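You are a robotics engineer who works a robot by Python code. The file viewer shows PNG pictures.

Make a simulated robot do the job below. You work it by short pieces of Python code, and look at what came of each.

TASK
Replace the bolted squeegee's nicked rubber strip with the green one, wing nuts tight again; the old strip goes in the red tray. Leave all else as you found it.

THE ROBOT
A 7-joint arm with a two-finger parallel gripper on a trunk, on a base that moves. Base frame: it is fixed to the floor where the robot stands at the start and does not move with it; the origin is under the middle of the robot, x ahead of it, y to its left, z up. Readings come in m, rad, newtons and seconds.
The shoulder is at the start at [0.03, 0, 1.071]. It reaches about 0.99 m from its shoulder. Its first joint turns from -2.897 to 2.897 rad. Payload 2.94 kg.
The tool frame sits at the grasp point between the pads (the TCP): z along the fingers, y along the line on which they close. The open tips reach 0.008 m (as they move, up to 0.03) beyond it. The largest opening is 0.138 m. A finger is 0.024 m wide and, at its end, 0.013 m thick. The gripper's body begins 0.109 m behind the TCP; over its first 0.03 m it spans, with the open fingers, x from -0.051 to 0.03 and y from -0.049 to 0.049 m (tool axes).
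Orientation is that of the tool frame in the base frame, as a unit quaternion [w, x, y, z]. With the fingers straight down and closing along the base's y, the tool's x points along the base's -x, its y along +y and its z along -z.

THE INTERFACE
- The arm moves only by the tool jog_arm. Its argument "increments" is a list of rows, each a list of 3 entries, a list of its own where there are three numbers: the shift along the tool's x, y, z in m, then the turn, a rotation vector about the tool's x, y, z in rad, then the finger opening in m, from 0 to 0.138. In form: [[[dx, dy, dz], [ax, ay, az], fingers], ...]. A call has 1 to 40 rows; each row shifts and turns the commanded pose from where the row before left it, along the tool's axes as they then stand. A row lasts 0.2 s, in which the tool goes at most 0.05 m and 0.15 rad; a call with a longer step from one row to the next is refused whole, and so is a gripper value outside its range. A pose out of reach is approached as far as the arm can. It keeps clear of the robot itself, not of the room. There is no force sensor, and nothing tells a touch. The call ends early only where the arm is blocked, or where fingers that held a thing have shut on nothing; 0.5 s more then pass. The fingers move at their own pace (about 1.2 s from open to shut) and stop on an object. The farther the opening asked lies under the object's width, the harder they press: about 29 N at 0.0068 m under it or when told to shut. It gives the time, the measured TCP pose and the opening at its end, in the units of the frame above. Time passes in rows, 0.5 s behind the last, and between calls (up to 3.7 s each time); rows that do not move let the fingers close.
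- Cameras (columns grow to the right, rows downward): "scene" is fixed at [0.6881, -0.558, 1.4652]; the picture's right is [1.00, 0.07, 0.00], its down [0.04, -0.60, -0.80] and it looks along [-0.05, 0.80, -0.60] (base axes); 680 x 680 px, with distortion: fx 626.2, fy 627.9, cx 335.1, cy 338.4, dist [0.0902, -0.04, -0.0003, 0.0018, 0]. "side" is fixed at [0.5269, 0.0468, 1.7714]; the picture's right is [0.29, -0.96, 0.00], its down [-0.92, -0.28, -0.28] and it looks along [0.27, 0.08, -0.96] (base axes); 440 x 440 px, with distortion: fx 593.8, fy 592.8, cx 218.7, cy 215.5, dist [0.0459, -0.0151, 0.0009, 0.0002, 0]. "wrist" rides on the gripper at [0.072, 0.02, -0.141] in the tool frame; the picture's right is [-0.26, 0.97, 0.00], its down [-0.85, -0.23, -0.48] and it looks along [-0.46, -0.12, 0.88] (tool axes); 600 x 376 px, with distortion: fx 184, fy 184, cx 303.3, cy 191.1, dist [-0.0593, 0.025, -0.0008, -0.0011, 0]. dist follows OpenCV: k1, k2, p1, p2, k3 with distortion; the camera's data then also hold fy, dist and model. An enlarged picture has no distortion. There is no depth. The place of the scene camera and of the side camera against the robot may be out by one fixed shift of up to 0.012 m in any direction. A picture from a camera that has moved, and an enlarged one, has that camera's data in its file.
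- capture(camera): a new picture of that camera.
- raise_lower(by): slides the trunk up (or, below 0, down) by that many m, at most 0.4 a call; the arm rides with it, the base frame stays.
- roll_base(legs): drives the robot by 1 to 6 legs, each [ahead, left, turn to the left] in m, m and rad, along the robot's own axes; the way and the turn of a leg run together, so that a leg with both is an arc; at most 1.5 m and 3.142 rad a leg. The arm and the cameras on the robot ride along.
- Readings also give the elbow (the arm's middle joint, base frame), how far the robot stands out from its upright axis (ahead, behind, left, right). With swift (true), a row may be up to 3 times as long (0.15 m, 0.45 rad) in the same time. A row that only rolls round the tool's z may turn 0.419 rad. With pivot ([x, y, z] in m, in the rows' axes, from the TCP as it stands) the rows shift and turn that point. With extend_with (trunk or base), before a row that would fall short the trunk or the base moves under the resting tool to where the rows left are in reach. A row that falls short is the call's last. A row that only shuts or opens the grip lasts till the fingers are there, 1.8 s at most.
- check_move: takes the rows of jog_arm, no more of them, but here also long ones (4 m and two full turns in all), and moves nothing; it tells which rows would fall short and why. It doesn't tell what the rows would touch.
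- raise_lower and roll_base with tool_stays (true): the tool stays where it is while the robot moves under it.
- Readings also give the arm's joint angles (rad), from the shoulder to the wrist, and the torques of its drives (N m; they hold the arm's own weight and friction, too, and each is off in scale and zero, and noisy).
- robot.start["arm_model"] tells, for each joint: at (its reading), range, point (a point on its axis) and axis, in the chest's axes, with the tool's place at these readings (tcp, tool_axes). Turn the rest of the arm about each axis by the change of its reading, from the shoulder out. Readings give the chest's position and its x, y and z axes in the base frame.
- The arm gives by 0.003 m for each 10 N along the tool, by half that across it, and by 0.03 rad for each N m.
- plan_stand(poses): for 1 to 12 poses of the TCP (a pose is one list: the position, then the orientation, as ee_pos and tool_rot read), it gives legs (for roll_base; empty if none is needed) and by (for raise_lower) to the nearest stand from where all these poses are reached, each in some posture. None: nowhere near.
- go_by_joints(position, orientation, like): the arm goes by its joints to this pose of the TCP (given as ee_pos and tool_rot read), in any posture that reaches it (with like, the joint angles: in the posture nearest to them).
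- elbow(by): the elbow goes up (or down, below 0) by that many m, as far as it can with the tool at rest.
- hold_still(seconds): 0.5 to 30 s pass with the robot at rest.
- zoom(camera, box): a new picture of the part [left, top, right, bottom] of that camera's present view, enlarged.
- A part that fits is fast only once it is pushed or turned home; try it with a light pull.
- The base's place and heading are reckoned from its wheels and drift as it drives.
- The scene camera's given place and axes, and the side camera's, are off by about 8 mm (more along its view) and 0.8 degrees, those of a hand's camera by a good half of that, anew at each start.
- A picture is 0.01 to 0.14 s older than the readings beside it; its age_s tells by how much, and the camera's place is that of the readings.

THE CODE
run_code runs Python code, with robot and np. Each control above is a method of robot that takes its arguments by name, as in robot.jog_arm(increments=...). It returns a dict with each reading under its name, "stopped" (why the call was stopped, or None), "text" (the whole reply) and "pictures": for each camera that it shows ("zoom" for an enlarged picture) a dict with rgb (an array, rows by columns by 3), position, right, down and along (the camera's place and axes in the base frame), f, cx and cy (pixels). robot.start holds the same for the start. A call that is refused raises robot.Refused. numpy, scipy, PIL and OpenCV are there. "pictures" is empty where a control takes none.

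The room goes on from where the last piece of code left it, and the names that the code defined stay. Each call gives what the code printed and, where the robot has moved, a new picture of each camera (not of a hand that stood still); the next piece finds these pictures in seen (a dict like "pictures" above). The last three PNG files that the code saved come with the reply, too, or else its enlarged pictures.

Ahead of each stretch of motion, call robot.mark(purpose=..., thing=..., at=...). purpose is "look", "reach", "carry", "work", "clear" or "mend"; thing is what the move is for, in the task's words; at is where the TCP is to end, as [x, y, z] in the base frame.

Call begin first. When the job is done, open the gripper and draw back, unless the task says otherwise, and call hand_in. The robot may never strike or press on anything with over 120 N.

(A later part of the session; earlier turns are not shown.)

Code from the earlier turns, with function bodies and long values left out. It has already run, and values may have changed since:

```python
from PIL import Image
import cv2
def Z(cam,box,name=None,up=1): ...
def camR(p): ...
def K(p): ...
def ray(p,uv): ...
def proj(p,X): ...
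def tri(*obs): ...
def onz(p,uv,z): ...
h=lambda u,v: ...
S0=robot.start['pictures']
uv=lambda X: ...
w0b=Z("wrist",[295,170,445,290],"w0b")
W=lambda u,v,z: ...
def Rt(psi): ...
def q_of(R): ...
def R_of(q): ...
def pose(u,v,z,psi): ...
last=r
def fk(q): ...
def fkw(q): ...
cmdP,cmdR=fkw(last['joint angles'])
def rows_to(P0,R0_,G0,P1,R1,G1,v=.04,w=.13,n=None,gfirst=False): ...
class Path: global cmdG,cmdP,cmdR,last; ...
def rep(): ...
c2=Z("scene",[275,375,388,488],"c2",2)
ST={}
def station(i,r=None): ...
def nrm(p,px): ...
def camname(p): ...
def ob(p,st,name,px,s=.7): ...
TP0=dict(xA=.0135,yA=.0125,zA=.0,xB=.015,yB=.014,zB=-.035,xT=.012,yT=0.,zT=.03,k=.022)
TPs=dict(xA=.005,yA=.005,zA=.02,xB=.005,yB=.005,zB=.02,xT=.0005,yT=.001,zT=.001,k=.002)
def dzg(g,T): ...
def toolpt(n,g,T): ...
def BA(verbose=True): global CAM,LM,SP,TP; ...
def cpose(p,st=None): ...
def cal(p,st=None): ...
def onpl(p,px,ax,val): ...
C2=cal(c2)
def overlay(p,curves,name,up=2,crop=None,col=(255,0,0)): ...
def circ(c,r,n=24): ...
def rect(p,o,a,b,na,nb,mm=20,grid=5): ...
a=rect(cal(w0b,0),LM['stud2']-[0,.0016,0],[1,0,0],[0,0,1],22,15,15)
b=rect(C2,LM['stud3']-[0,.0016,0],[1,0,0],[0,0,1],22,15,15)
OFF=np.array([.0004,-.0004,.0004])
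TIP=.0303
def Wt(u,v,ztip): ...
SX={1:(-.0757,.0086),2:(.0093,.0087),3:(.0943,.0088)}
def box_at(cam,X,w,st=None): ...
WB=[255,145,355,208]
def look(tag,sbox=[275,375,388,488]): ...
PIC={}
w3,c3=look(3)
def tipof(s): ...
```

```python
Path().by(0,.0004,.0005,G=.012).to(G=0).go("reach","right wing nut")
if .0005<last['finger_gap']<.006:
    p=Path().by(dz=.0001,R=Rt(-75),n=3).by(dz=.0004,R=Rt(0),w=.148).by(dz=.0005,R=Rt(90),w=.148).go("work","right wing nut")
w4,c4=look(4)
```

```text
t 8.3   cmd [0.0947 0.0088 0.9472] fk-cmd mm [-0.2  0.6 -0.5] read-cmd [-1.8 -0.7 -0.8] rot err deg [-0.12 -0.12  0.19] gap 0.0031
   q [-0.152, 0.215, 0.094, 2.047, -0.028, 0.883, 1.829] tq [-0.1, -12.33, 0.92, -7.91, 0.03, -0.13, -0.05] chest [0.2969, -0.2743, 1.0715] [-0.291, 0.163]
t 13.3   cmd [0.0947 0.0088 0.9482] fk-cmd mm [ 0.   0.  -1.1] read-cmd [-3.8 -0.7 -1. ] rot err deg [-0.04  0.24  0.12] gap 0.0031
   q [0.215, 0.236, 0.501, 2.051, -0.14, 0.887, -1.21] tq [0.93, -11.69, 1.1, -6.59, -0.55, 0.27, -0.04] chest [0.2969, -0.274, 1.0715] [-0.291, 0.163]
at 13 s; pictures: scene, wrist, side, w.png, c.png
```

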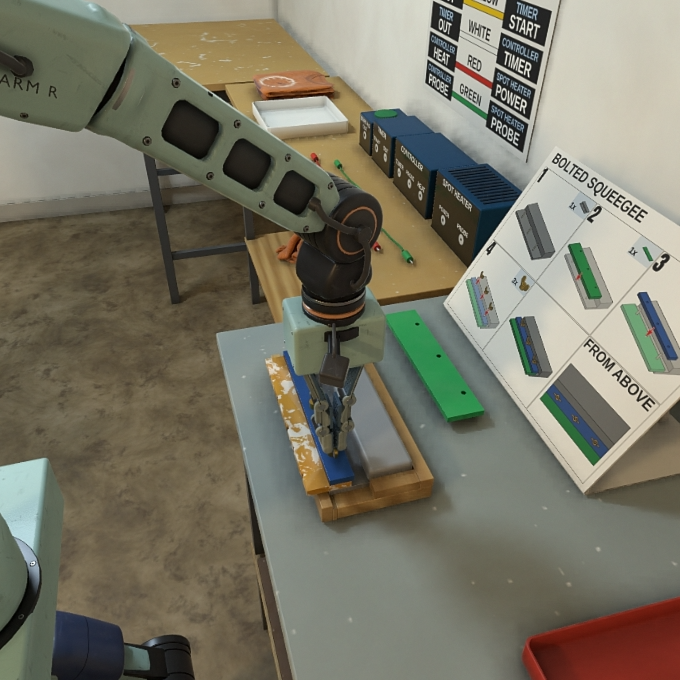

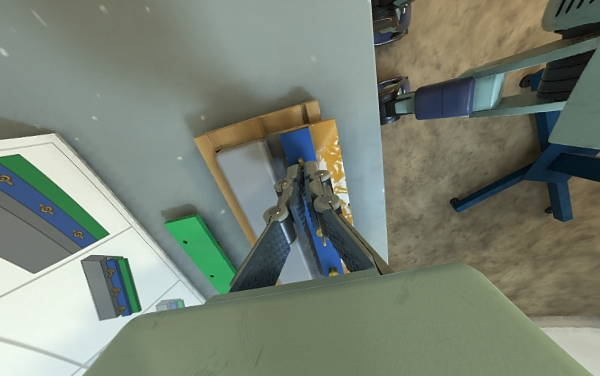

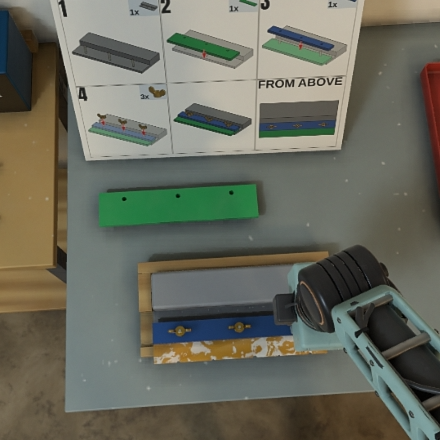

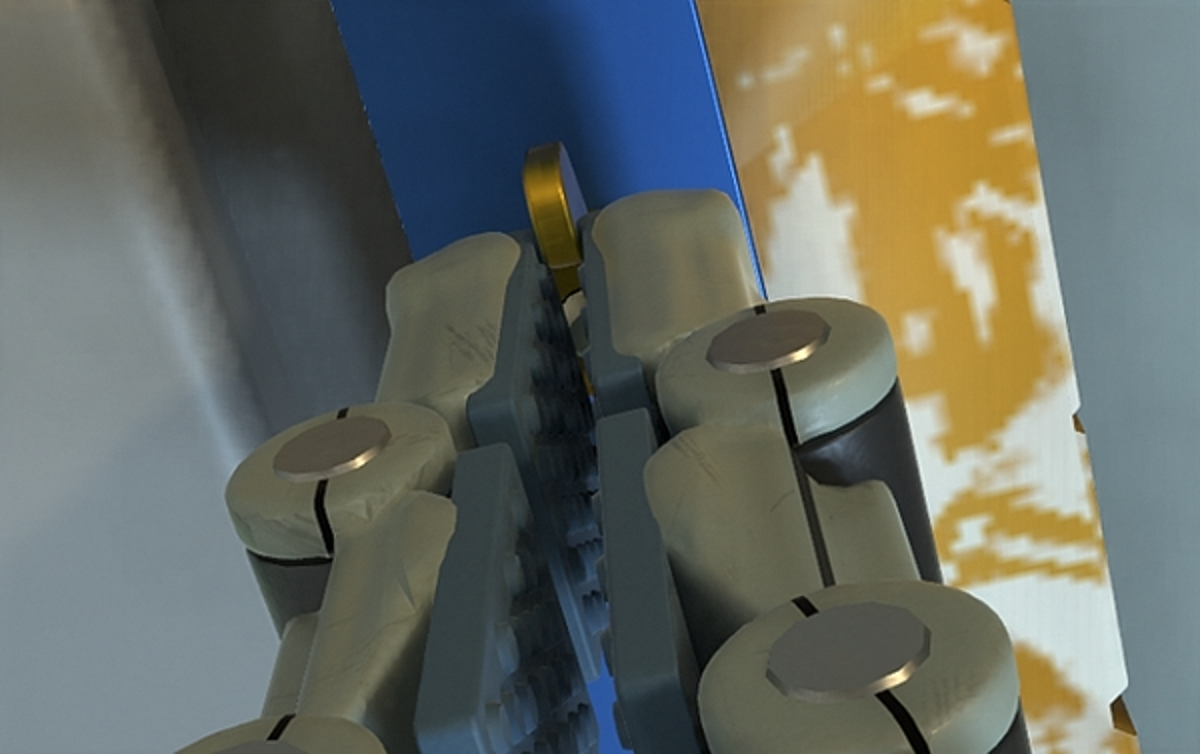

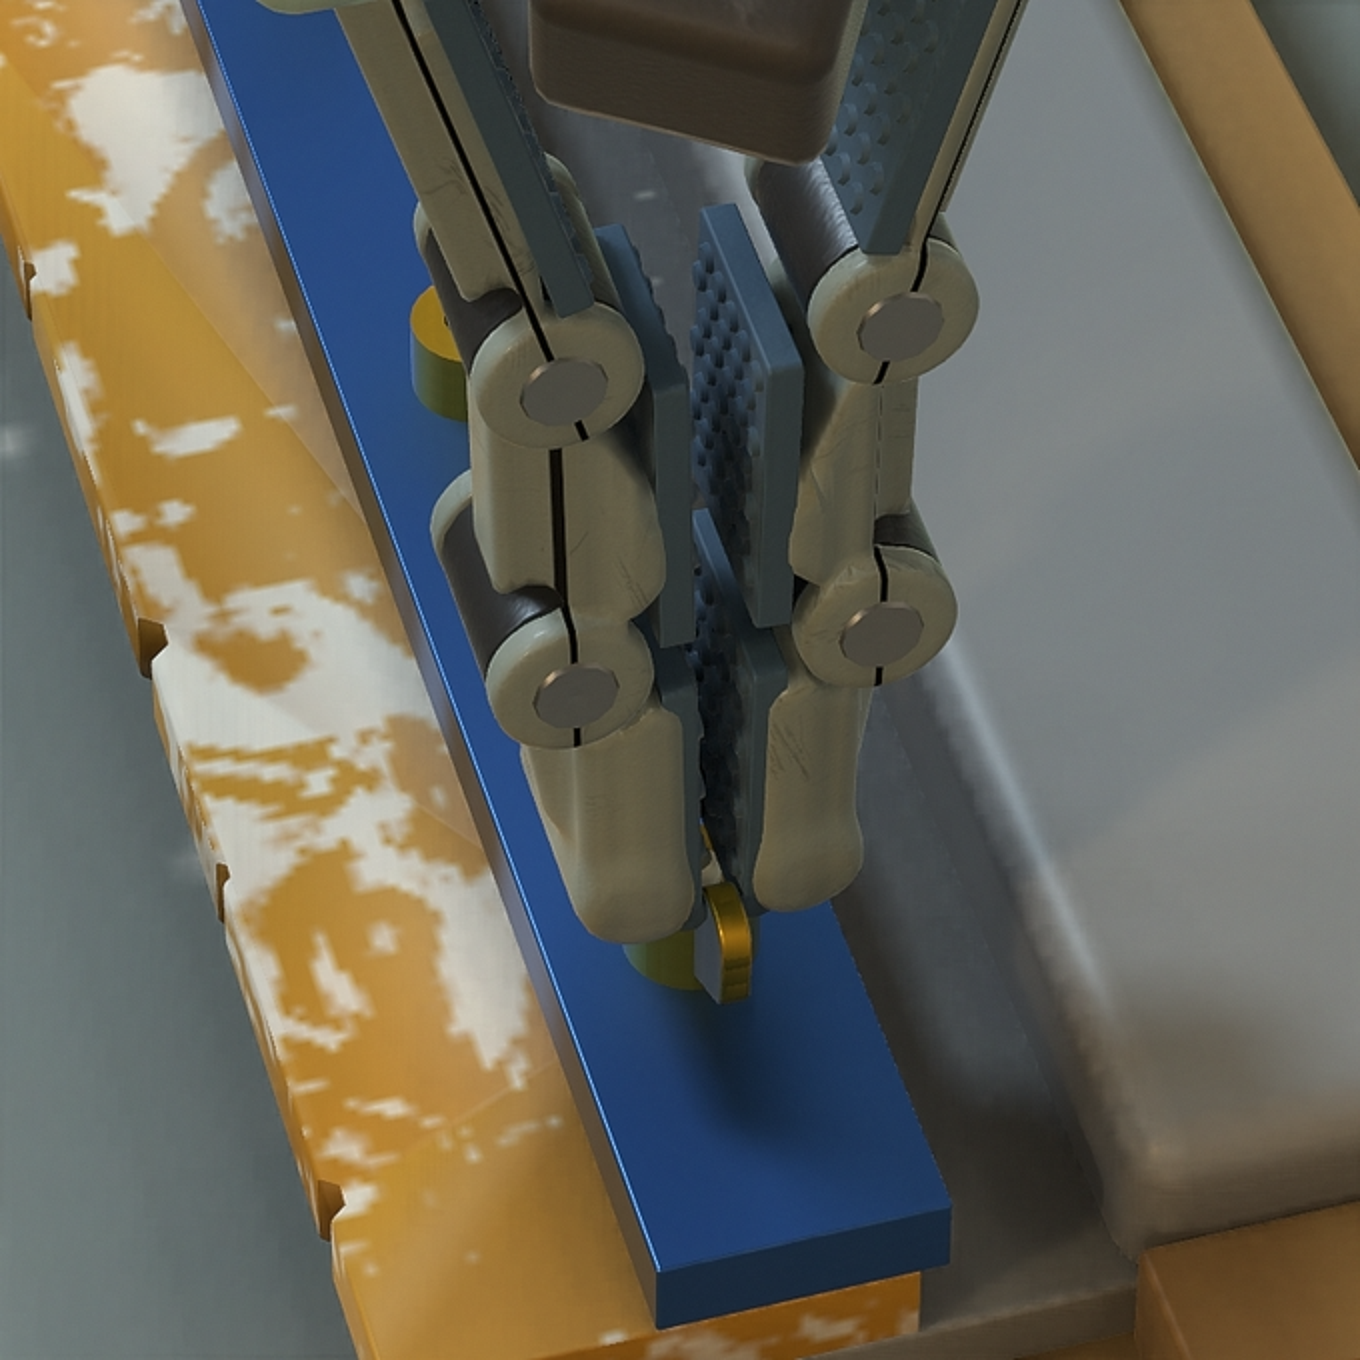

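```python
import time
for n,px in [(('A',1,1),(577,698)),(('A',1,-1),(882,637)),(('B',1,1),(565,393)),(('B',1,-1),(901,326))]: ob(c4,4,n,h(*px))
for n,px in [(('A',1,-1),(332,446)),(('A',1,1),(768,337)),(('B',1,1),(848,650))]: ob(w4,4,n,h(*px))
BA();print((tipof(4)-LM['stud3'])*1e3)
t=time.time()
p=Path().to(G=.042).by(dz=-.0003,R=Rt(0),n=4).by(dz=-.0002,R=Rt(-90),n=4)
try: p.go("work","right wing nut")
except robot.Refused as e:
    print('refused',e)
    Path().to(G=.042).to(R=Rt(-1),n=4).to(R=Rt(-83),n=4).by(dz=-.0005,R=Rt(-90),n=1).go("work","right wing nut")
print(time.time()-t)
w5,c5=look(5)
```

```text
cost 97.7857094446246 115
cams [[ 0.0056  0.0051  0.008   0.005  -0.0044  0.0032]
 [ 0.0017  0.0098  0.0002  0.0031 -0.0106 -0.0021]
 [-0.0014 -0.0022  0.0003  0.     -0.001  -0.0007]]
{'xA': np.float64(0.0131), 'yA': np.float64(0.0137), 'zA': np.float64(-0.0058), 'xB': np.float64(0.0131), 'yB': np.float64(0.0147), 'zB': np.float64(-0.0459), 'xT': np.float64(0.012), 'yT': np.float64(0.0001), 'zT': np.float64(0.0302), 'k': np.float64(0.0203)}
st 0 [-0.0018  0.0027  0.0005  0.0002  0.0007 -0.0006]
st 1 [-0.0004  0.     -0.0001 -0.0002  0.0001  0.0007]
st 2 [ 0.001  -0.0001 -0.0006 -0.0001  0.0006  0.0001]
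st 3 [ 0.0003 -0.0001 -0.0002 -0.0006  0.0014 -0.0012]
st 4 [-0.001   0.0001  0.0009 -0.0009 -0.0021 -0.    ]
out ('wrist', 1, 'bar_BR') [-2.0881 -0.8103]
out ('wrist', 2, ('A', 1, -1)) [-0.6589  4.2326]
out ('wrist', 2, ('A', 1, 1)) [-0.1368  3.6813]
out ('wrist', 2, ('B', 1, 1)) [0.9642 5.97  ]
out ('wrist', 4, ('A', 1, -1)) [ 1.1399 -7.2172]
out ('wrist', 4, ('A', 1, 1)) [-0.2734 -6.2582]
out ('wrist', 4, ('B', 1, 1)) [ -0.6709 -13.7744]
[-1.0709  0.1294  2.4084]
t 16.0   cmd [0.0947 0.0088 0.9477] fk-cmd mm [-0.6  0.2 -1. ] read-cmd [-3.3 -0.7 -1. ] rot err deg [-0.07 -0.04 -0.03] gap 0.0422
   q [-0.199, 0.213, 0.042, 2.049, -0.012, 0.881, 1.819] tq [0.01, -12.62, 1.03, -7.64, -0.01, -0.18, 0.05] chest [0.297, -0.2743, 1.0715] [-0.291, 0.163]
2.021291732788086
at 16 s; pictures: scene, wrist, side, w.png, c.png
```

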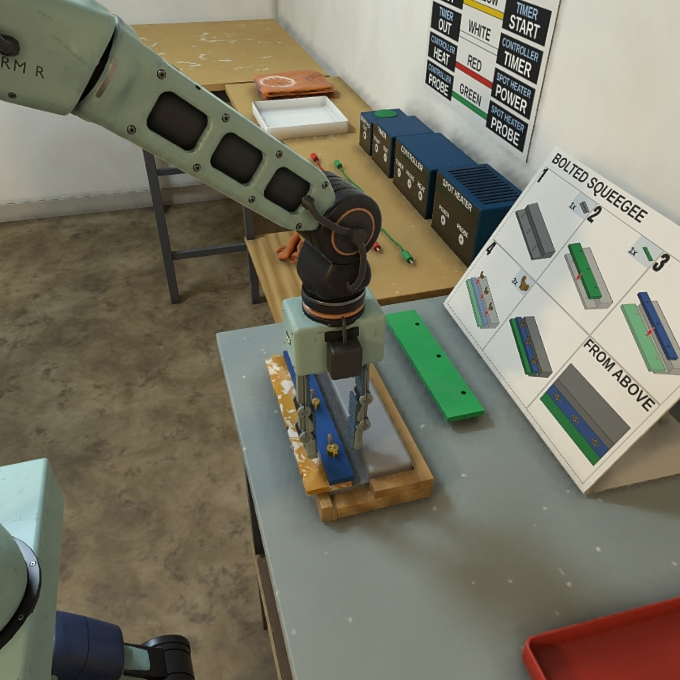

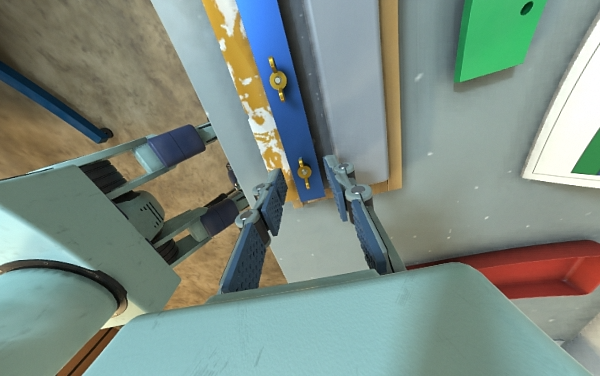

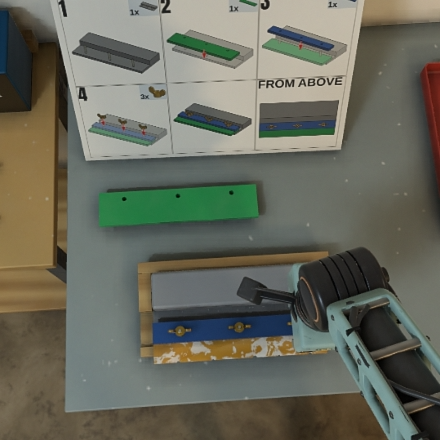

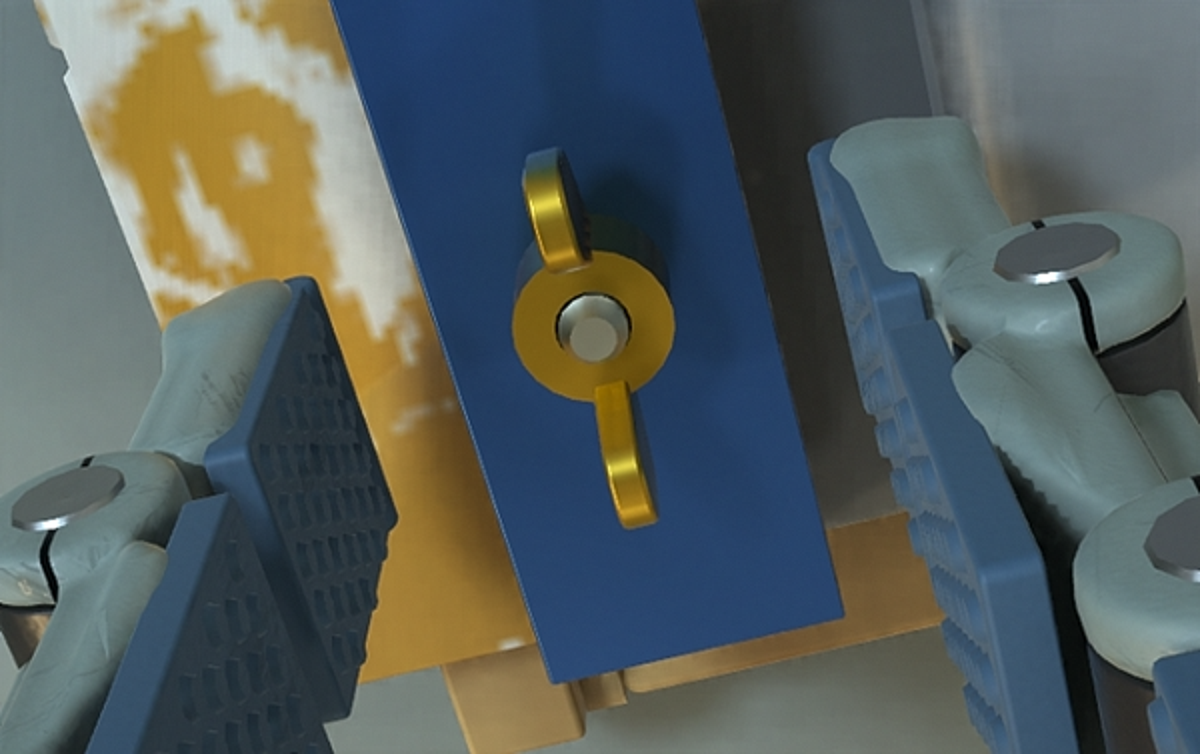

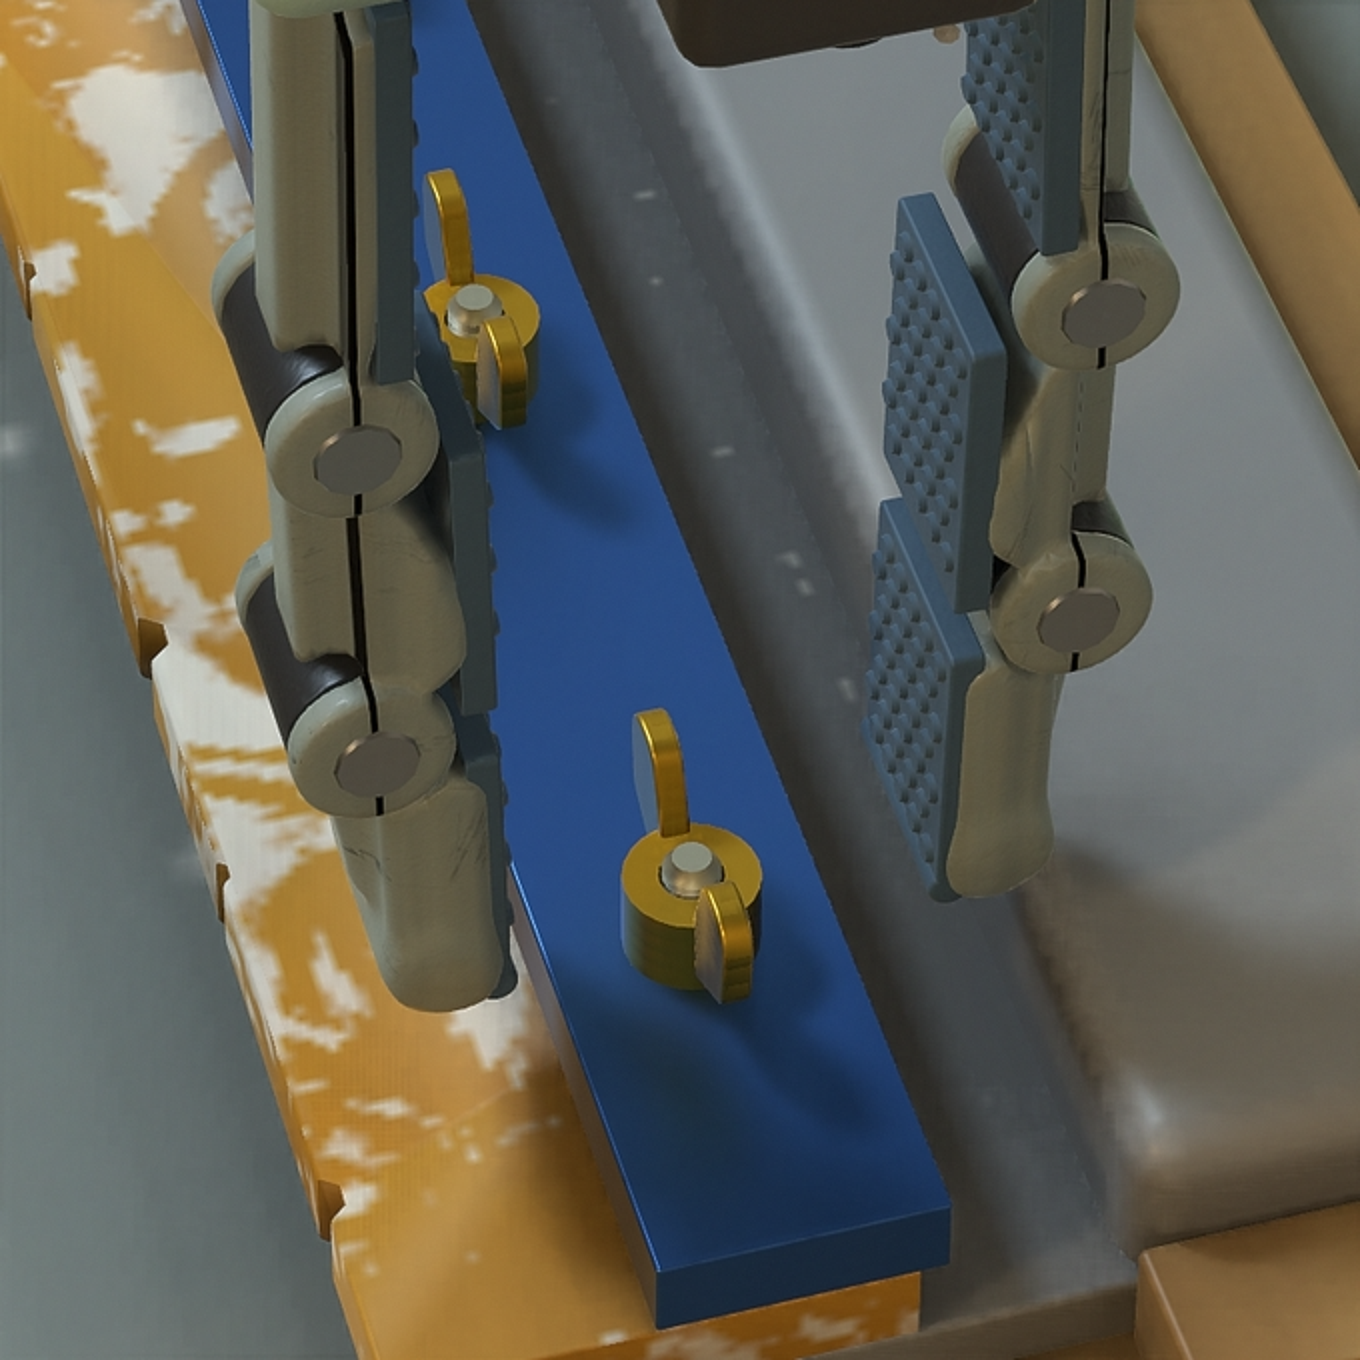

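```python
for n,px in [(('A',-1,-1),(377,764)),(('A',-1,1),(1079,620)),(('B',-1,-1),(357,460)),(('B',-1,1),(1103,314))]: ob(c5,5,n,h(*px))
for n,px in [(('A',1,-1),(67,494)),(('A',1,1),(1056,249)),('stud3',(593,339)),('bar_FR',(552,684)),('bar_BR',(845,617))]: ob(w5,5,n,h(*px))
TP0.pop('k');TPs.pop('k');TP0.update(L=.065,g0=.04,zA=-.0056,zB=-.0456,xA=.0131,xB=.0131);TPs.update(L=.01,g0=.01)
def dzg(g,T): return np.sqrt(T['L']**2-((g-T['g0'])/2)**2)-T['L']
BA()
print([(g,round(TP['zT']+dzg(g,TP),4)) for g in(0.003,.006,.014,.02,.03,.042,.054,.064,.08)])
def tipof(s,g=.003): return SP[s][0]+SP[s][1]@np.array([0,0,TP['zT']+dzg(g,TP)])
for s in(2,3,4,5): print(s,(tipof(s)-LM['stud3'])*1e3,'tcp-cmd',(SP[s][0]-ST[s]['cmd'])*1e3)
for n in LM: print(n,LM[n])
def shift(a,b,box,m=12):
    A=cv2.resize(cv2.cvtColor(a,cv2.COLOR_RGB2GRAY),None,fx=4,fy=4,interpolation=cv2.INTER_CUBIC).astype('f4');B=cv2.resize(cv2.cvtColor(b,cv2.COLOR_RGB2GRAY),None,fx=4,fy=4,interpolation=cv2.INTER_CUBIC).astype('f4')
    l,t,r,bt=[4*x for x in box];m*=4
    M=cv2.matchTemplate(B[t-m:bt+m,l-m:r+m],A[t:bt,l:r],cv2.TM_CCOEFF_NORMED);_,v,_,loc=cv2.minMaxLoc(M);return (np.array(loc)-m)/4,round(v,2)
print('wing',shift(c2['rgb'],c5['rgb'],(310,350,350,410)),'bar',shift(c2['rgb'],c5['rgb'],(310,590,490,665)),proj(C2,[LM['stud3'],LM['stud3']+[0,0,.001]]))
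```

```text
cost 37.13802424819488 124
cams [[ 0.0051  0.0056  0.008   0.0051 -0.004   0.0037]
 [ 0.0017  0.0105  0.0005  0.0024 -0.0105 -0.0016]
 [-0.0013 -0.0022 -0.0003  0.0004 -0.0021 -0.0009]]
{'xA': np.float64(0.0132), 'yA': np.float64(0.0136), 'zA': np.float64(-0.0057), 'xB': np.float64(0.0133), 'yB': np.float64(0.0146), 'zB': np.float64(-0.0457), 'xT': np.float64(0.012), 'yT': np.float64(0.0001), 'zT': np.float64(0.0302), 'L': np.float64(0.0654), 'g0': np.float64(0.0417)}
st 0 [-0.0019  0.0029  0.0001 -0.0001  0.0008 -0.0004]
st 1 [-0.0006  0.0002 -0.0002 -0.0014  0.0008  0.0011]
st 2 [ 0.0005  0.     -0.0003 -0.0002 -0.0004  0.0002]
st 3 [-0.0001 -0.      0.0001 -0.0002  0.001  -0.0011]
st 4 [-0.0003 -0.0001  0.0001 -0.0004 -0.0013 -0.0001]
st 5 [ 0.0004 -0.0001  0.0002  0.0018  0.0002 -0.0012]
[(0.003, np.float64(0.0273)), (0.006, np.float64(0.0277)), (0.014, np.float64(0.0287)), (0.02, np.float64(0.0293)), (0.03, np.float64(0.0299)), (0.042, np.float64(0.0302)), (0.054, np.float64(0.0299)), (0.064, np.float64(0.0292)), (0.08, np.float64(0.0273))]
2 [-9.3662 -8.3332 30.9797] tcp-cmd [-0.2702  0.6003 -0.5675]
3 [ 0.1577 -0.5542  2.2316] tcp-cmd [-0.0701 -0.0408 -1.0153]
4 [-0.1501 -0.1579  3.8259] tcp-cmd [-0.2652 -0.0988 -0.921 ]
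5 [0.042  0.104  3.3788] tcp-cmd [-0.162   0.1151 -0.8679]
bar_BL [-0.1146  0.0234  0.9043]
bar_BR [0.1344 0.0236 0.9041]
bar_FL [-0.1144 -0.0062  0.9042]
bar_FR [ 0.1342 -0.006   0.9042]
cr_BL [-0.1342  0.1161  0.8918]
cr_BR [0.1543 0.1159 0.893 ]
g_BL [-0.1939  0.2342  0.8797]
g_BR [0.0545 0.2346 0.8797]
g_FL [-0.1939  0.1806  0.8796]
g_FR [0.0546 0.1812 0.8796]
g_h1 [-0.1546  0.2225  0.8797]
g_h2 [-0.0699  0.2226  0.8797]
g_h3 [0.0148 0.2228 0.8797]
old_FL [-0.1146 -0.0333  0.8953]
old_FR [ 0.1344 -0.0328  0.8956]
spot [0.0411 0.1519 0.8589]
spot2 [0.171  0.1134 0.8589]
spot_0 [0.2969 0.2103 0.8589]
spot_1 [0.2682 0.2654 0.859 ]
spot_2 [0.2042 0.2387 0.8589]
spot_3 [0.2775 0.1525 0.8589]
spot_4 [0.3043 0.3334 0.8589]
spot_5 [0.3213 0.1807 0.8589]
stud1 [-0.0748  0.0085  0.9161]
stud2 [0.0098 0.0088 0.9161]
stud3 [0.0945 0.0088 0.9162]
tab_FL [-0.2473 -0.0897  0.8584]
wing (array([-0.5, -1. ]), 0.95) bar (array([-0.5 ,  0.75]), 0.9) [[346.1831 426.8875]
 [346.1994 423.4132]]
at 16 s; pictures: none, as the robot has not moved
```

```python
TIP=.0273;OFF=np.array([.0002,0,.0009]);ZS=.9161
SX={1:(-.0754,.0086),2:(.0096,.0087),3:(.0946,.0088)}
Path().to(Wt(*SX[3],ZS+.0005),G=.025).to(G=0).by(dz=.0005,R=Rt(0),n=4).by(dz=.0015,R=Rt(90),n=4).go("work","right wing nut")
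w6,c6=look(6)
print('wing',shift(c2['rgb'],c6['rgb'],(352,470,380,508)),'bar',shift(c2['rgb'],c6['rgb'],(310,590,490,665)))
```

```text
t 19.1   cmd [0.0948 0.0088 0.9468] fk-cmd mm [ 0.2  0.2 -2.2] read-cmd [-3.8 -0.6 -2.7] rot err deg [-0.23  0.23  0.06] gap 0.0033
   q [0.236, 0.246, 0.525, 2.051, -0.152, 0.885, -1.199] tq [-0.13, -12.75, 2.16, -7.94, 0.1, -0.21, -0.04] chest [0.2971, -0.2742, 1.0717] [-0.291, 0.163]
wing (array([ 0.25, -2.  ]), 0.88) bar (array([0. , 0.5]), 0.99)
at 19 s; pictures: scene, wrist, side, w.png, c.png
```

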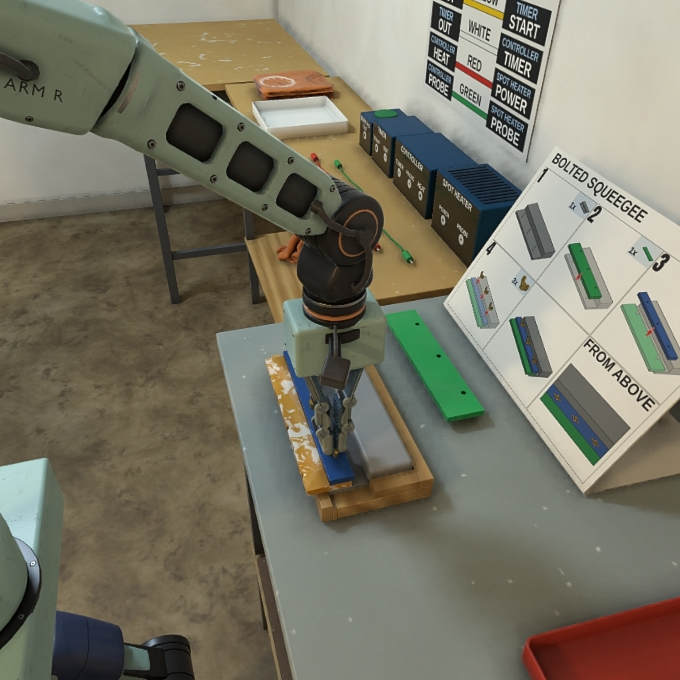

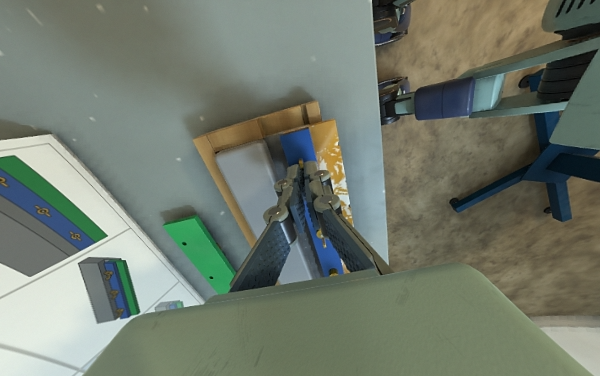

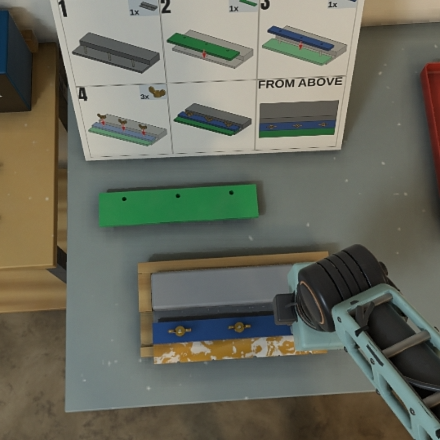

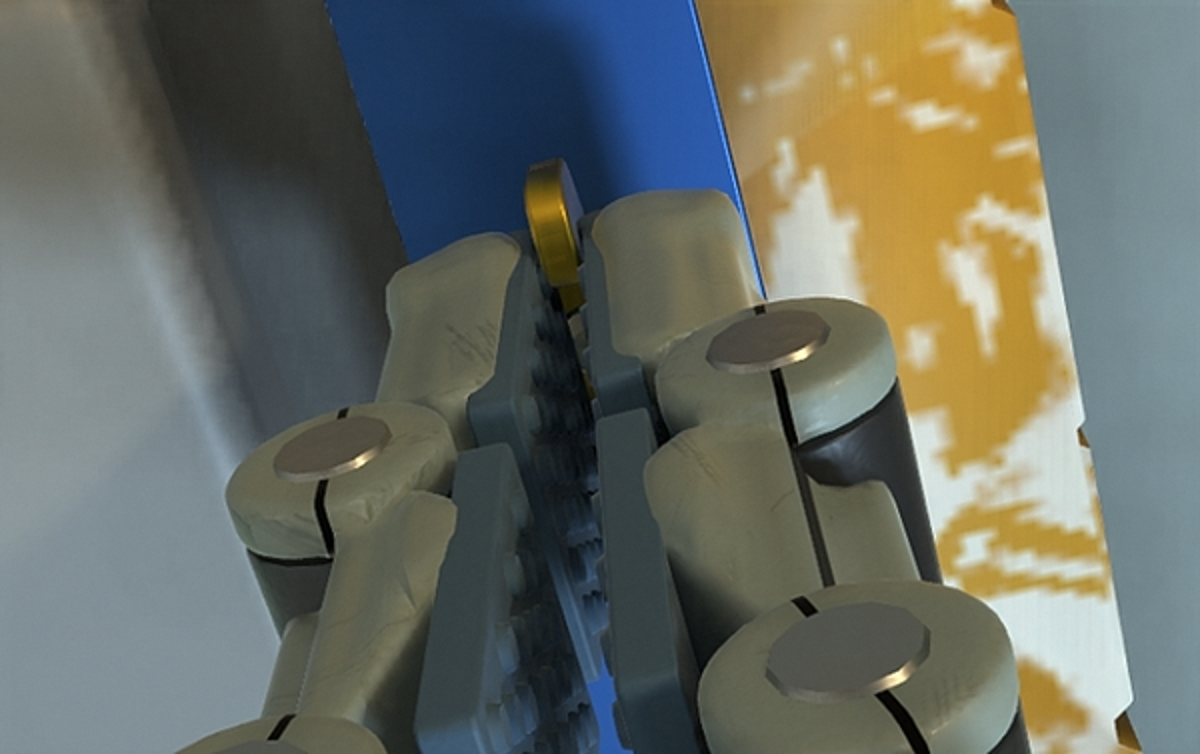

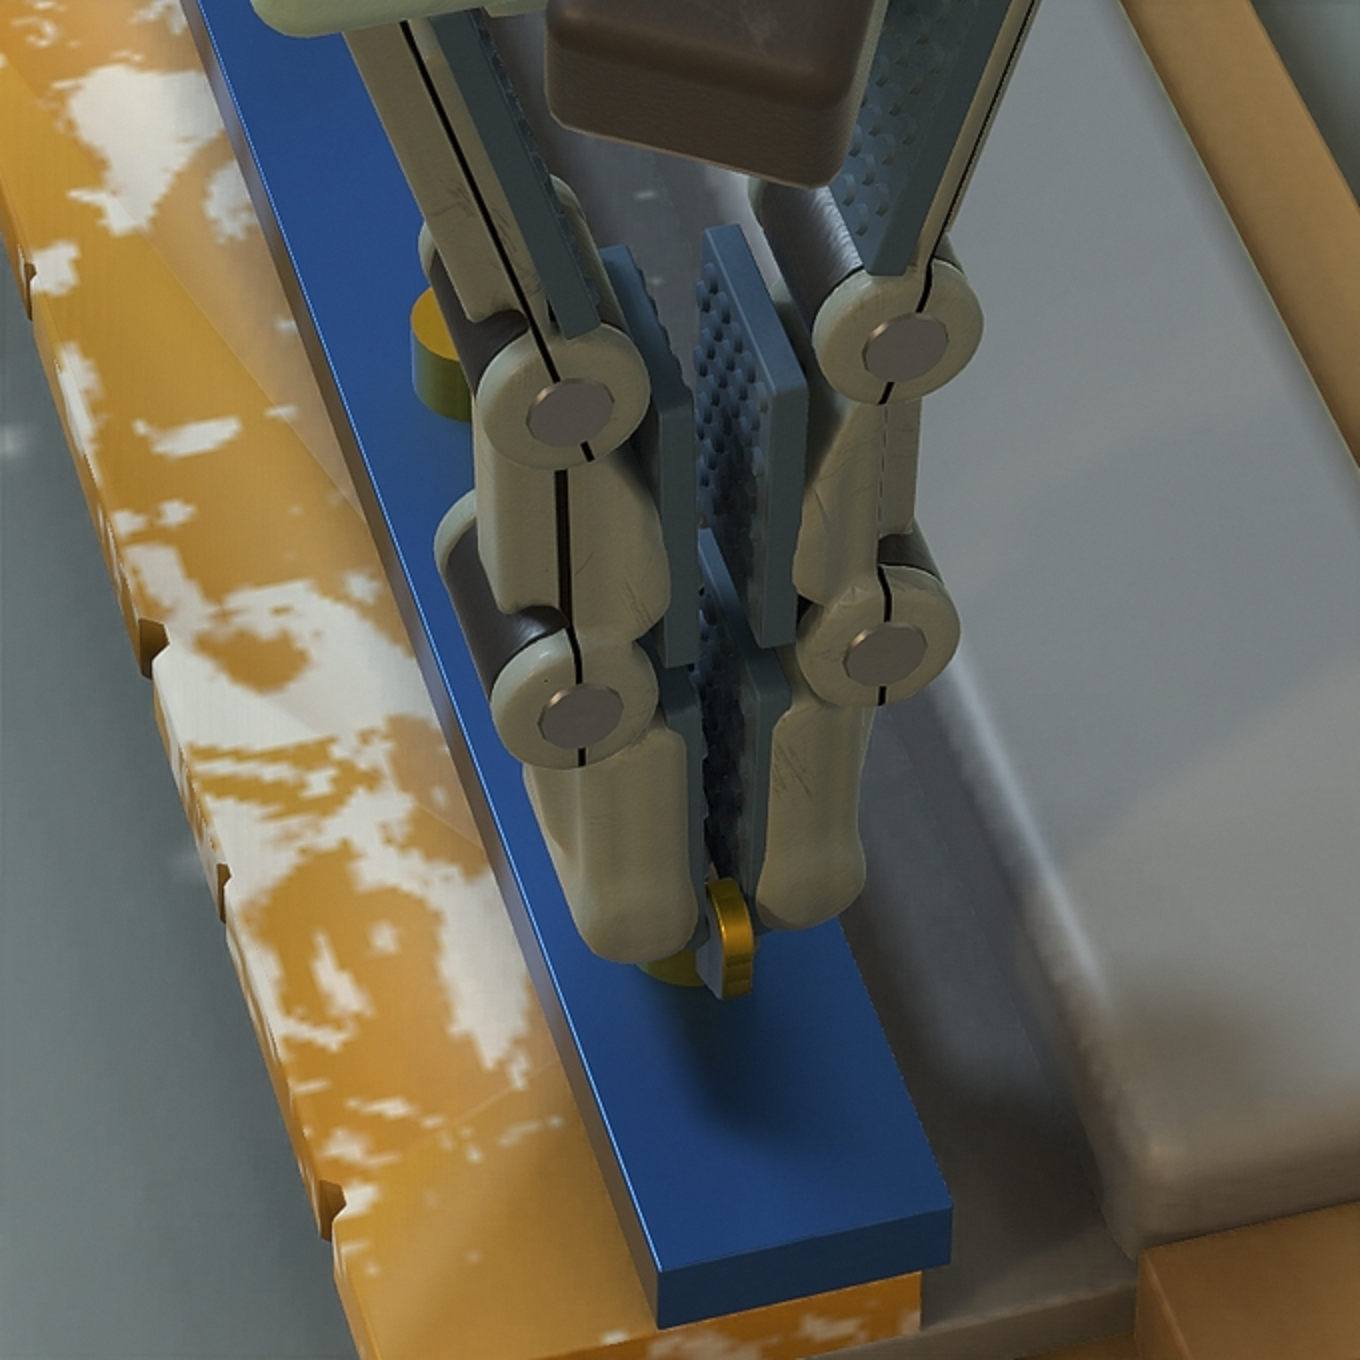

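```python
def shift(a,b,box,m=12,my=None):
    my=my or m
    g=lambda x:cv2.resize(x,None,fx=4,fy=4,interpolation=cv2.INTER_CUBIC).astype('f4')
    l,t,r,bt=box
    M=cv2.matchTemplate(g(b[t-my:bt+my,l-m:r+m]),g(a[t:bt,l:r]),cv2.TM_CCOEFF_NORMED);_,v,_,loc=cv2.minMaxLoc(M);return np.array(loc)/4-[m,my],round(v,2)
SB={3:[275,375,388,488]}
def zerr(): return (fkw(last['joint angles'])[0][2]-cmdP[2])*1e3
def unscrew(i,k,name):
    # k half turns are already done
    z=ZS+max(.0005,.0005*k-.001)
    p=Path().to(G=.042).to(Wt(*SX[i],z+.001),R=Rt(0),n=4).to(Wt(*SX[i],z),R=Rt(-90),n=4).to(G=0)
    p.by(dz=.0005,R=Rt(0),n=4).by(dz=.0015,R=Rt(90),n=4).go("work",name)
NH={3:2}
for _ in range(4):
    unscrew(3,NH[3],"right wing nut");NH[3]+=1
    w,c=look('tmp');a=shift(c6['rgb'],c['rgb'],(352,455,380,503),8,30);b=shift(c6['rgb'],c['rgb'],(310,590,490,665))
    rise=1+(b[0][1]-a[0][1])/3.47
    print(NH[3],'rise',rise,a,b)
    if last['stopped'] or abs(rise-.5*NH[3])>.6 or not .002<last['finger_gap']<.0045: break
ST.pop('tmp');
```

```text
t 24.4   cmd [0.0948 0.0088 0.9468] fk-cmd mm [-1.5  0.2 -1.5] read-cmd [-4.3 -0.6 -2.7] rot err deg [-0.15 -0.04  0.06] gap 0.0033
   q [0.232, 0.246, 0.529, 2.049, -0.159, 0.888, -1.187] tq [-0.23, -12.33, 1.96, -8.44, -0.02, 0.01, 0.01] chest [0.2971, -0.2742, 1.071] [-0.291, 0.163]
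3 rise 1.5043227665706052 (array([ 0.  , -1.75]), 0.99) (array([0., 0.]), 1.0)
t 29.9   cmd [0.0948 0.0088 0.9468] fk-cmd mm [-0.5 -0.4 -2.2] read-cmd [-4.  -0.9 -2.5] rot err deg [-0.02 -0.15  0.16] gap 0.0033
   q [0.227, 0.243, 0.522, 2.054, -0.159, 0.883, -1.19] tq [0.18, -13.1, 2.05, -7.8, 0.03, -0.23, -0.05] chest [0.297, -0.2742, 1.0717] [-0.291, 0.163]
4 rise 2.0086455331412103 (array([-1.25, -3.25]), 0.97) (array([-1.25,  0.25]), 1.0)
t 35.3   cmd [0.0948 0.0088 0.9473] fk-cmd mm [-1.  -0.1 -1.8] read-cmd [-3.2 -1.6 -1.4] rot err deg [-0.06 -0.13 -0.09] gap 0.0033
   q [0.234, 0.244, 0.531, 2.051, -0.161, 0.887, -1.183] tq [-0.36, -12.8, 1.8, -7.97, 0.13, -0.17, -0.03] chest [0.2971, -0.2742, 1.0718] [-0.291, 0.163]
5 rise 2.5129682997118152 (array([-0.75, -5.  ]), 0.98) (array([-0.75,  0.25]), 1.0)
t 40.8   cmd [0.0948 0.0088 0.9478] fk-cmd mm [-0.1  0.3 -1.7] read-cmd [-3.  -1.4 -1.4] rot err deg [-0.11 -0.16  0.13] gap 0.0033
   q [0.236, 0.244, 0.531, 2.049, -0.161, 0.89, -1.189] tq [-0.02, -11.23, 2.09, -7.4, 0.07, -0.05, -0.04] chest [0.2969, -0.2743, 1.071] [-0.291, 0.163]
6 rise 2.945244956772334 (array([ 0.5 , -6.75]), 0.98) (array([0.75, 0.  ]), 1.0)
at 41 s; pictures: scene, wrist, side, w.png, c.png
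```

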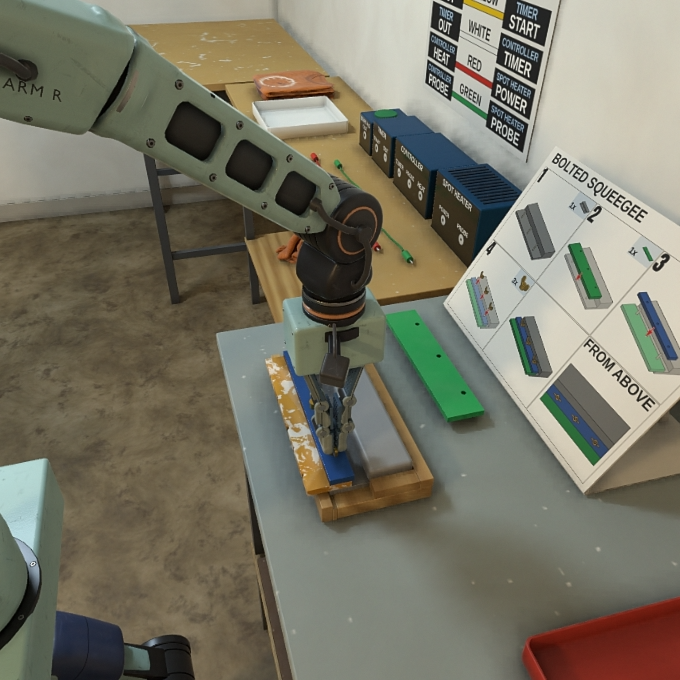

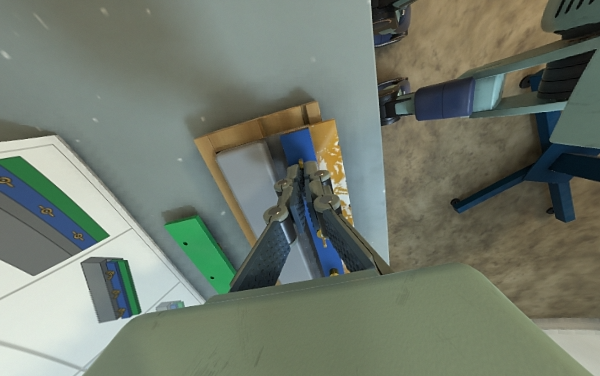

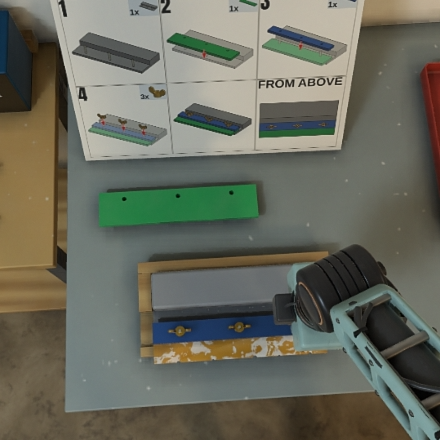

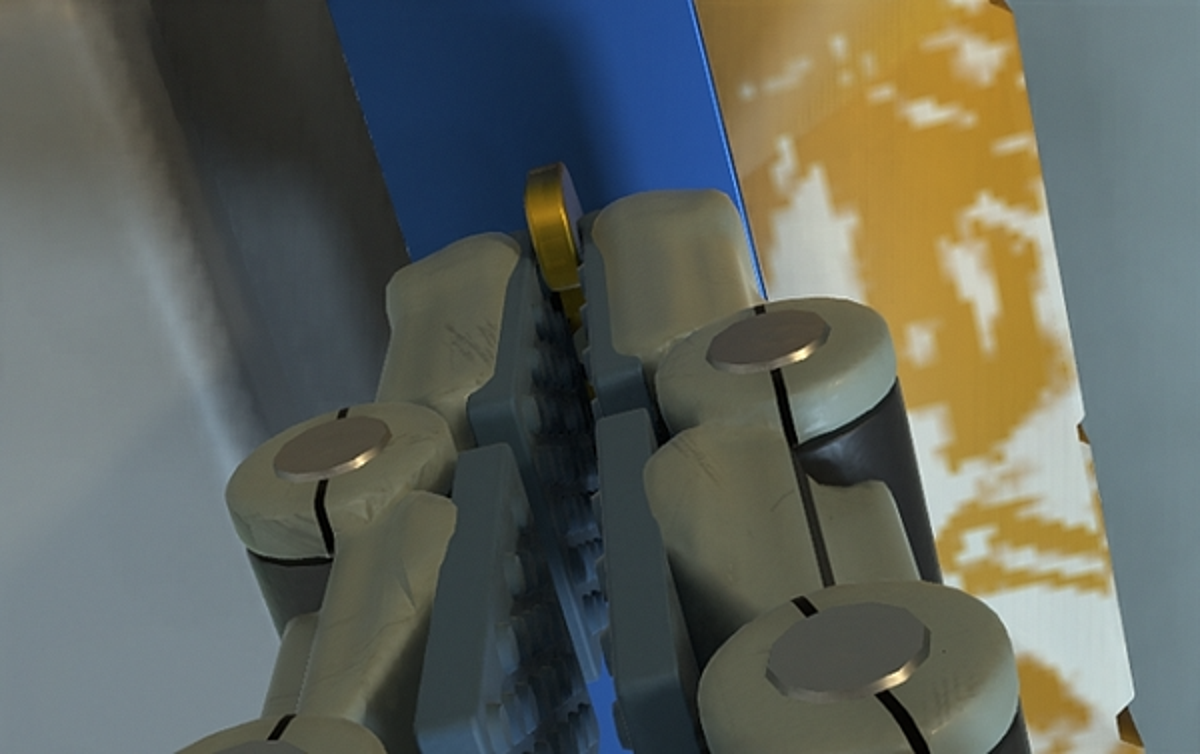

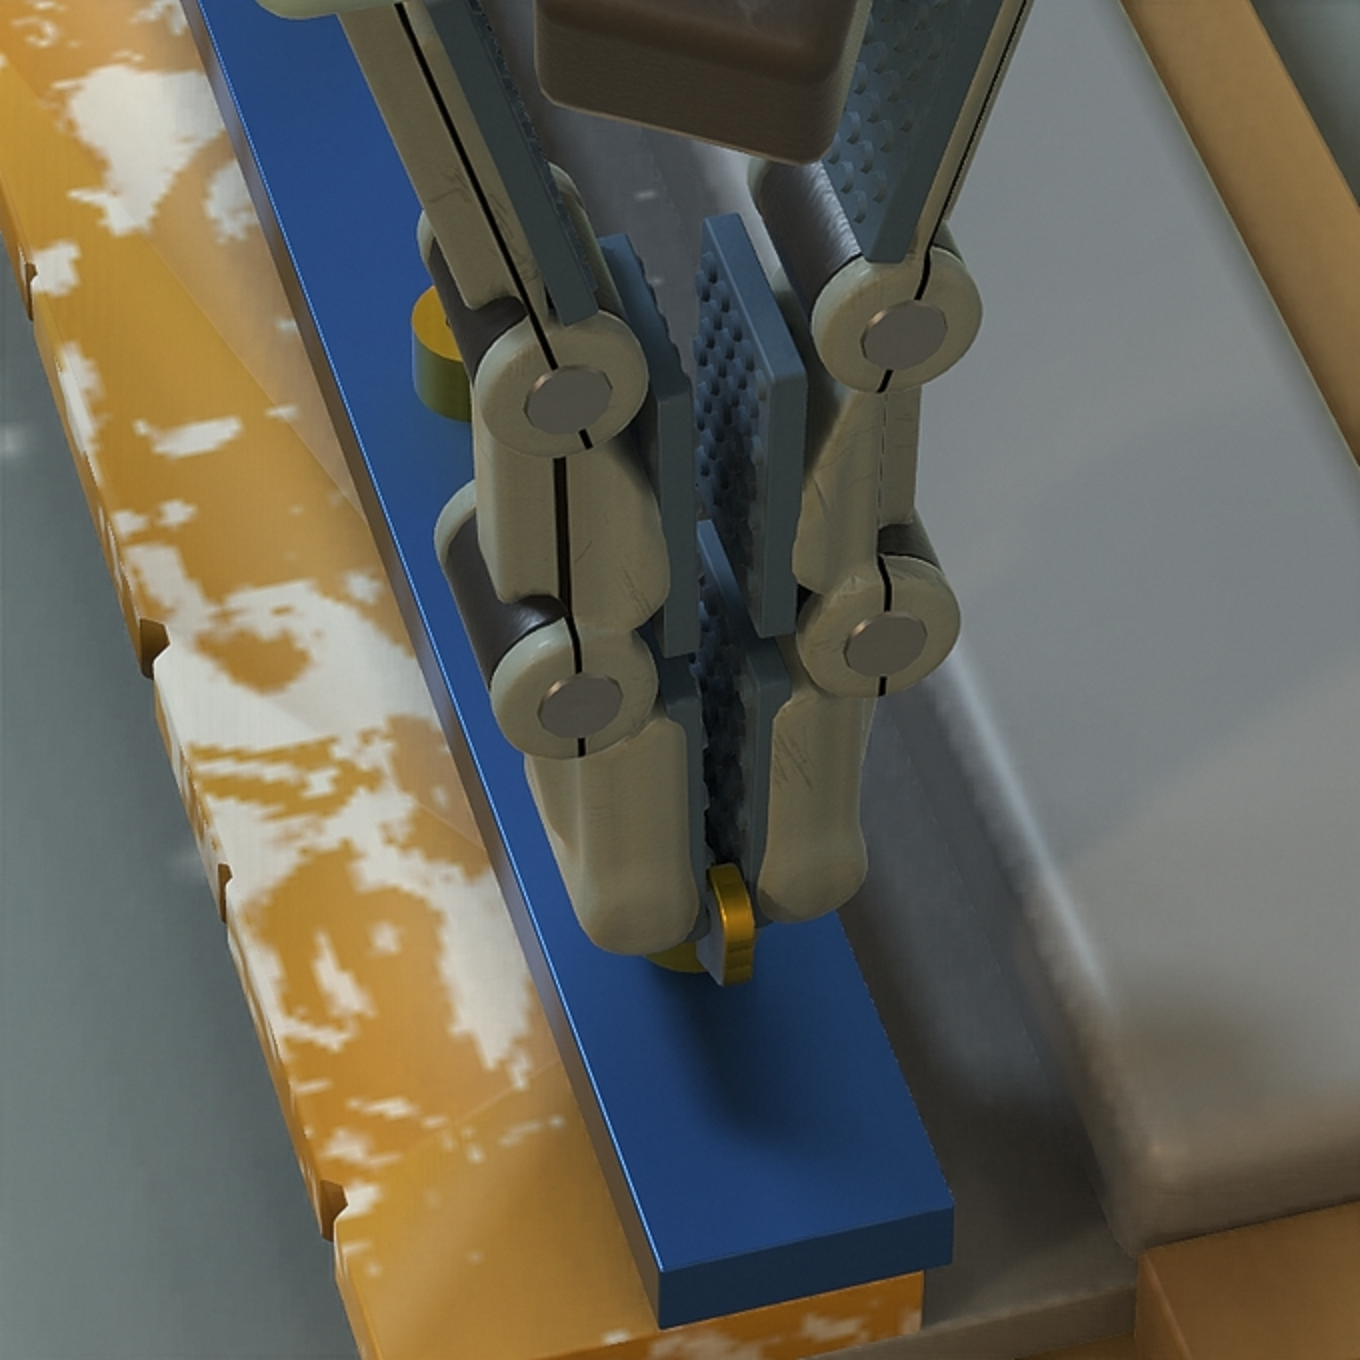

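```python
def roll(p,a,b,P=None):
    n=int(np.ceil(abs(np.radians(b-a))/.415));P0=p.P.copy();P=P0 if P is None else P
    for j in range(1,n+1): p.to(P0+(P-P0)*j/n,Rt(a+(b-a)*j/n),n=1)
    return p
zg=lambda turns: ZS+max(.0005,.001*turns-.001)
NAME={1:"left wing nut",2:"middle wing nut",3:"right wing nut"}
TURNS={1:0,2:0,3:3.0};PSI=90
def stroke(i,a,b,pull=.0015,regrip=True,check=False):
    global PSI
    push=((a-PSI+90)%180-90)/360 if regrip else 0
    t0=TURNS[i]+push;t1=t0+(b-a)/360
    p=Path()
    if regrip:
        p.to(G=.042);roll(p,PSI,a,Wt(*SX[i],zg(t0)))
    p.to(G=0);roll(p,a,b,p.P+[0,0,(t1-t0)*.001+pull])
    if check:
        r=robot.check_move(increments=p.rows);print(r['text']);assert 'every row' in r['text']
    p.go("work",NAME[i]);PSI=b;TURNS[i]=t1;print('turns',t1)
stroke(3,-90,180,check=True)
w7,c7=look(7)
```

```text
every row is in reach
t 47.6   cmd [0.0948 0.0088 0.9486] fk-cmd mm [-1.1 -0.1 -2.3] read-cmd [-2.5 -1.4 -1.7] rot err deg [ 0.12 -0.06 -0.04] gap 0.0033
   q [0.489, 0.295, 0.831, 2.053, -0.279, 0.904, -2.646] tq [-0.14, -11.27, 2.94, -7.29, -0.05, -0.3, -0.05] chest [0.2969, -0.2742, 1.0716] [-0.291, 0.163]
turns 3.75
at 48 s; pictures: scene, wrist, side, w.png, c.png
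```

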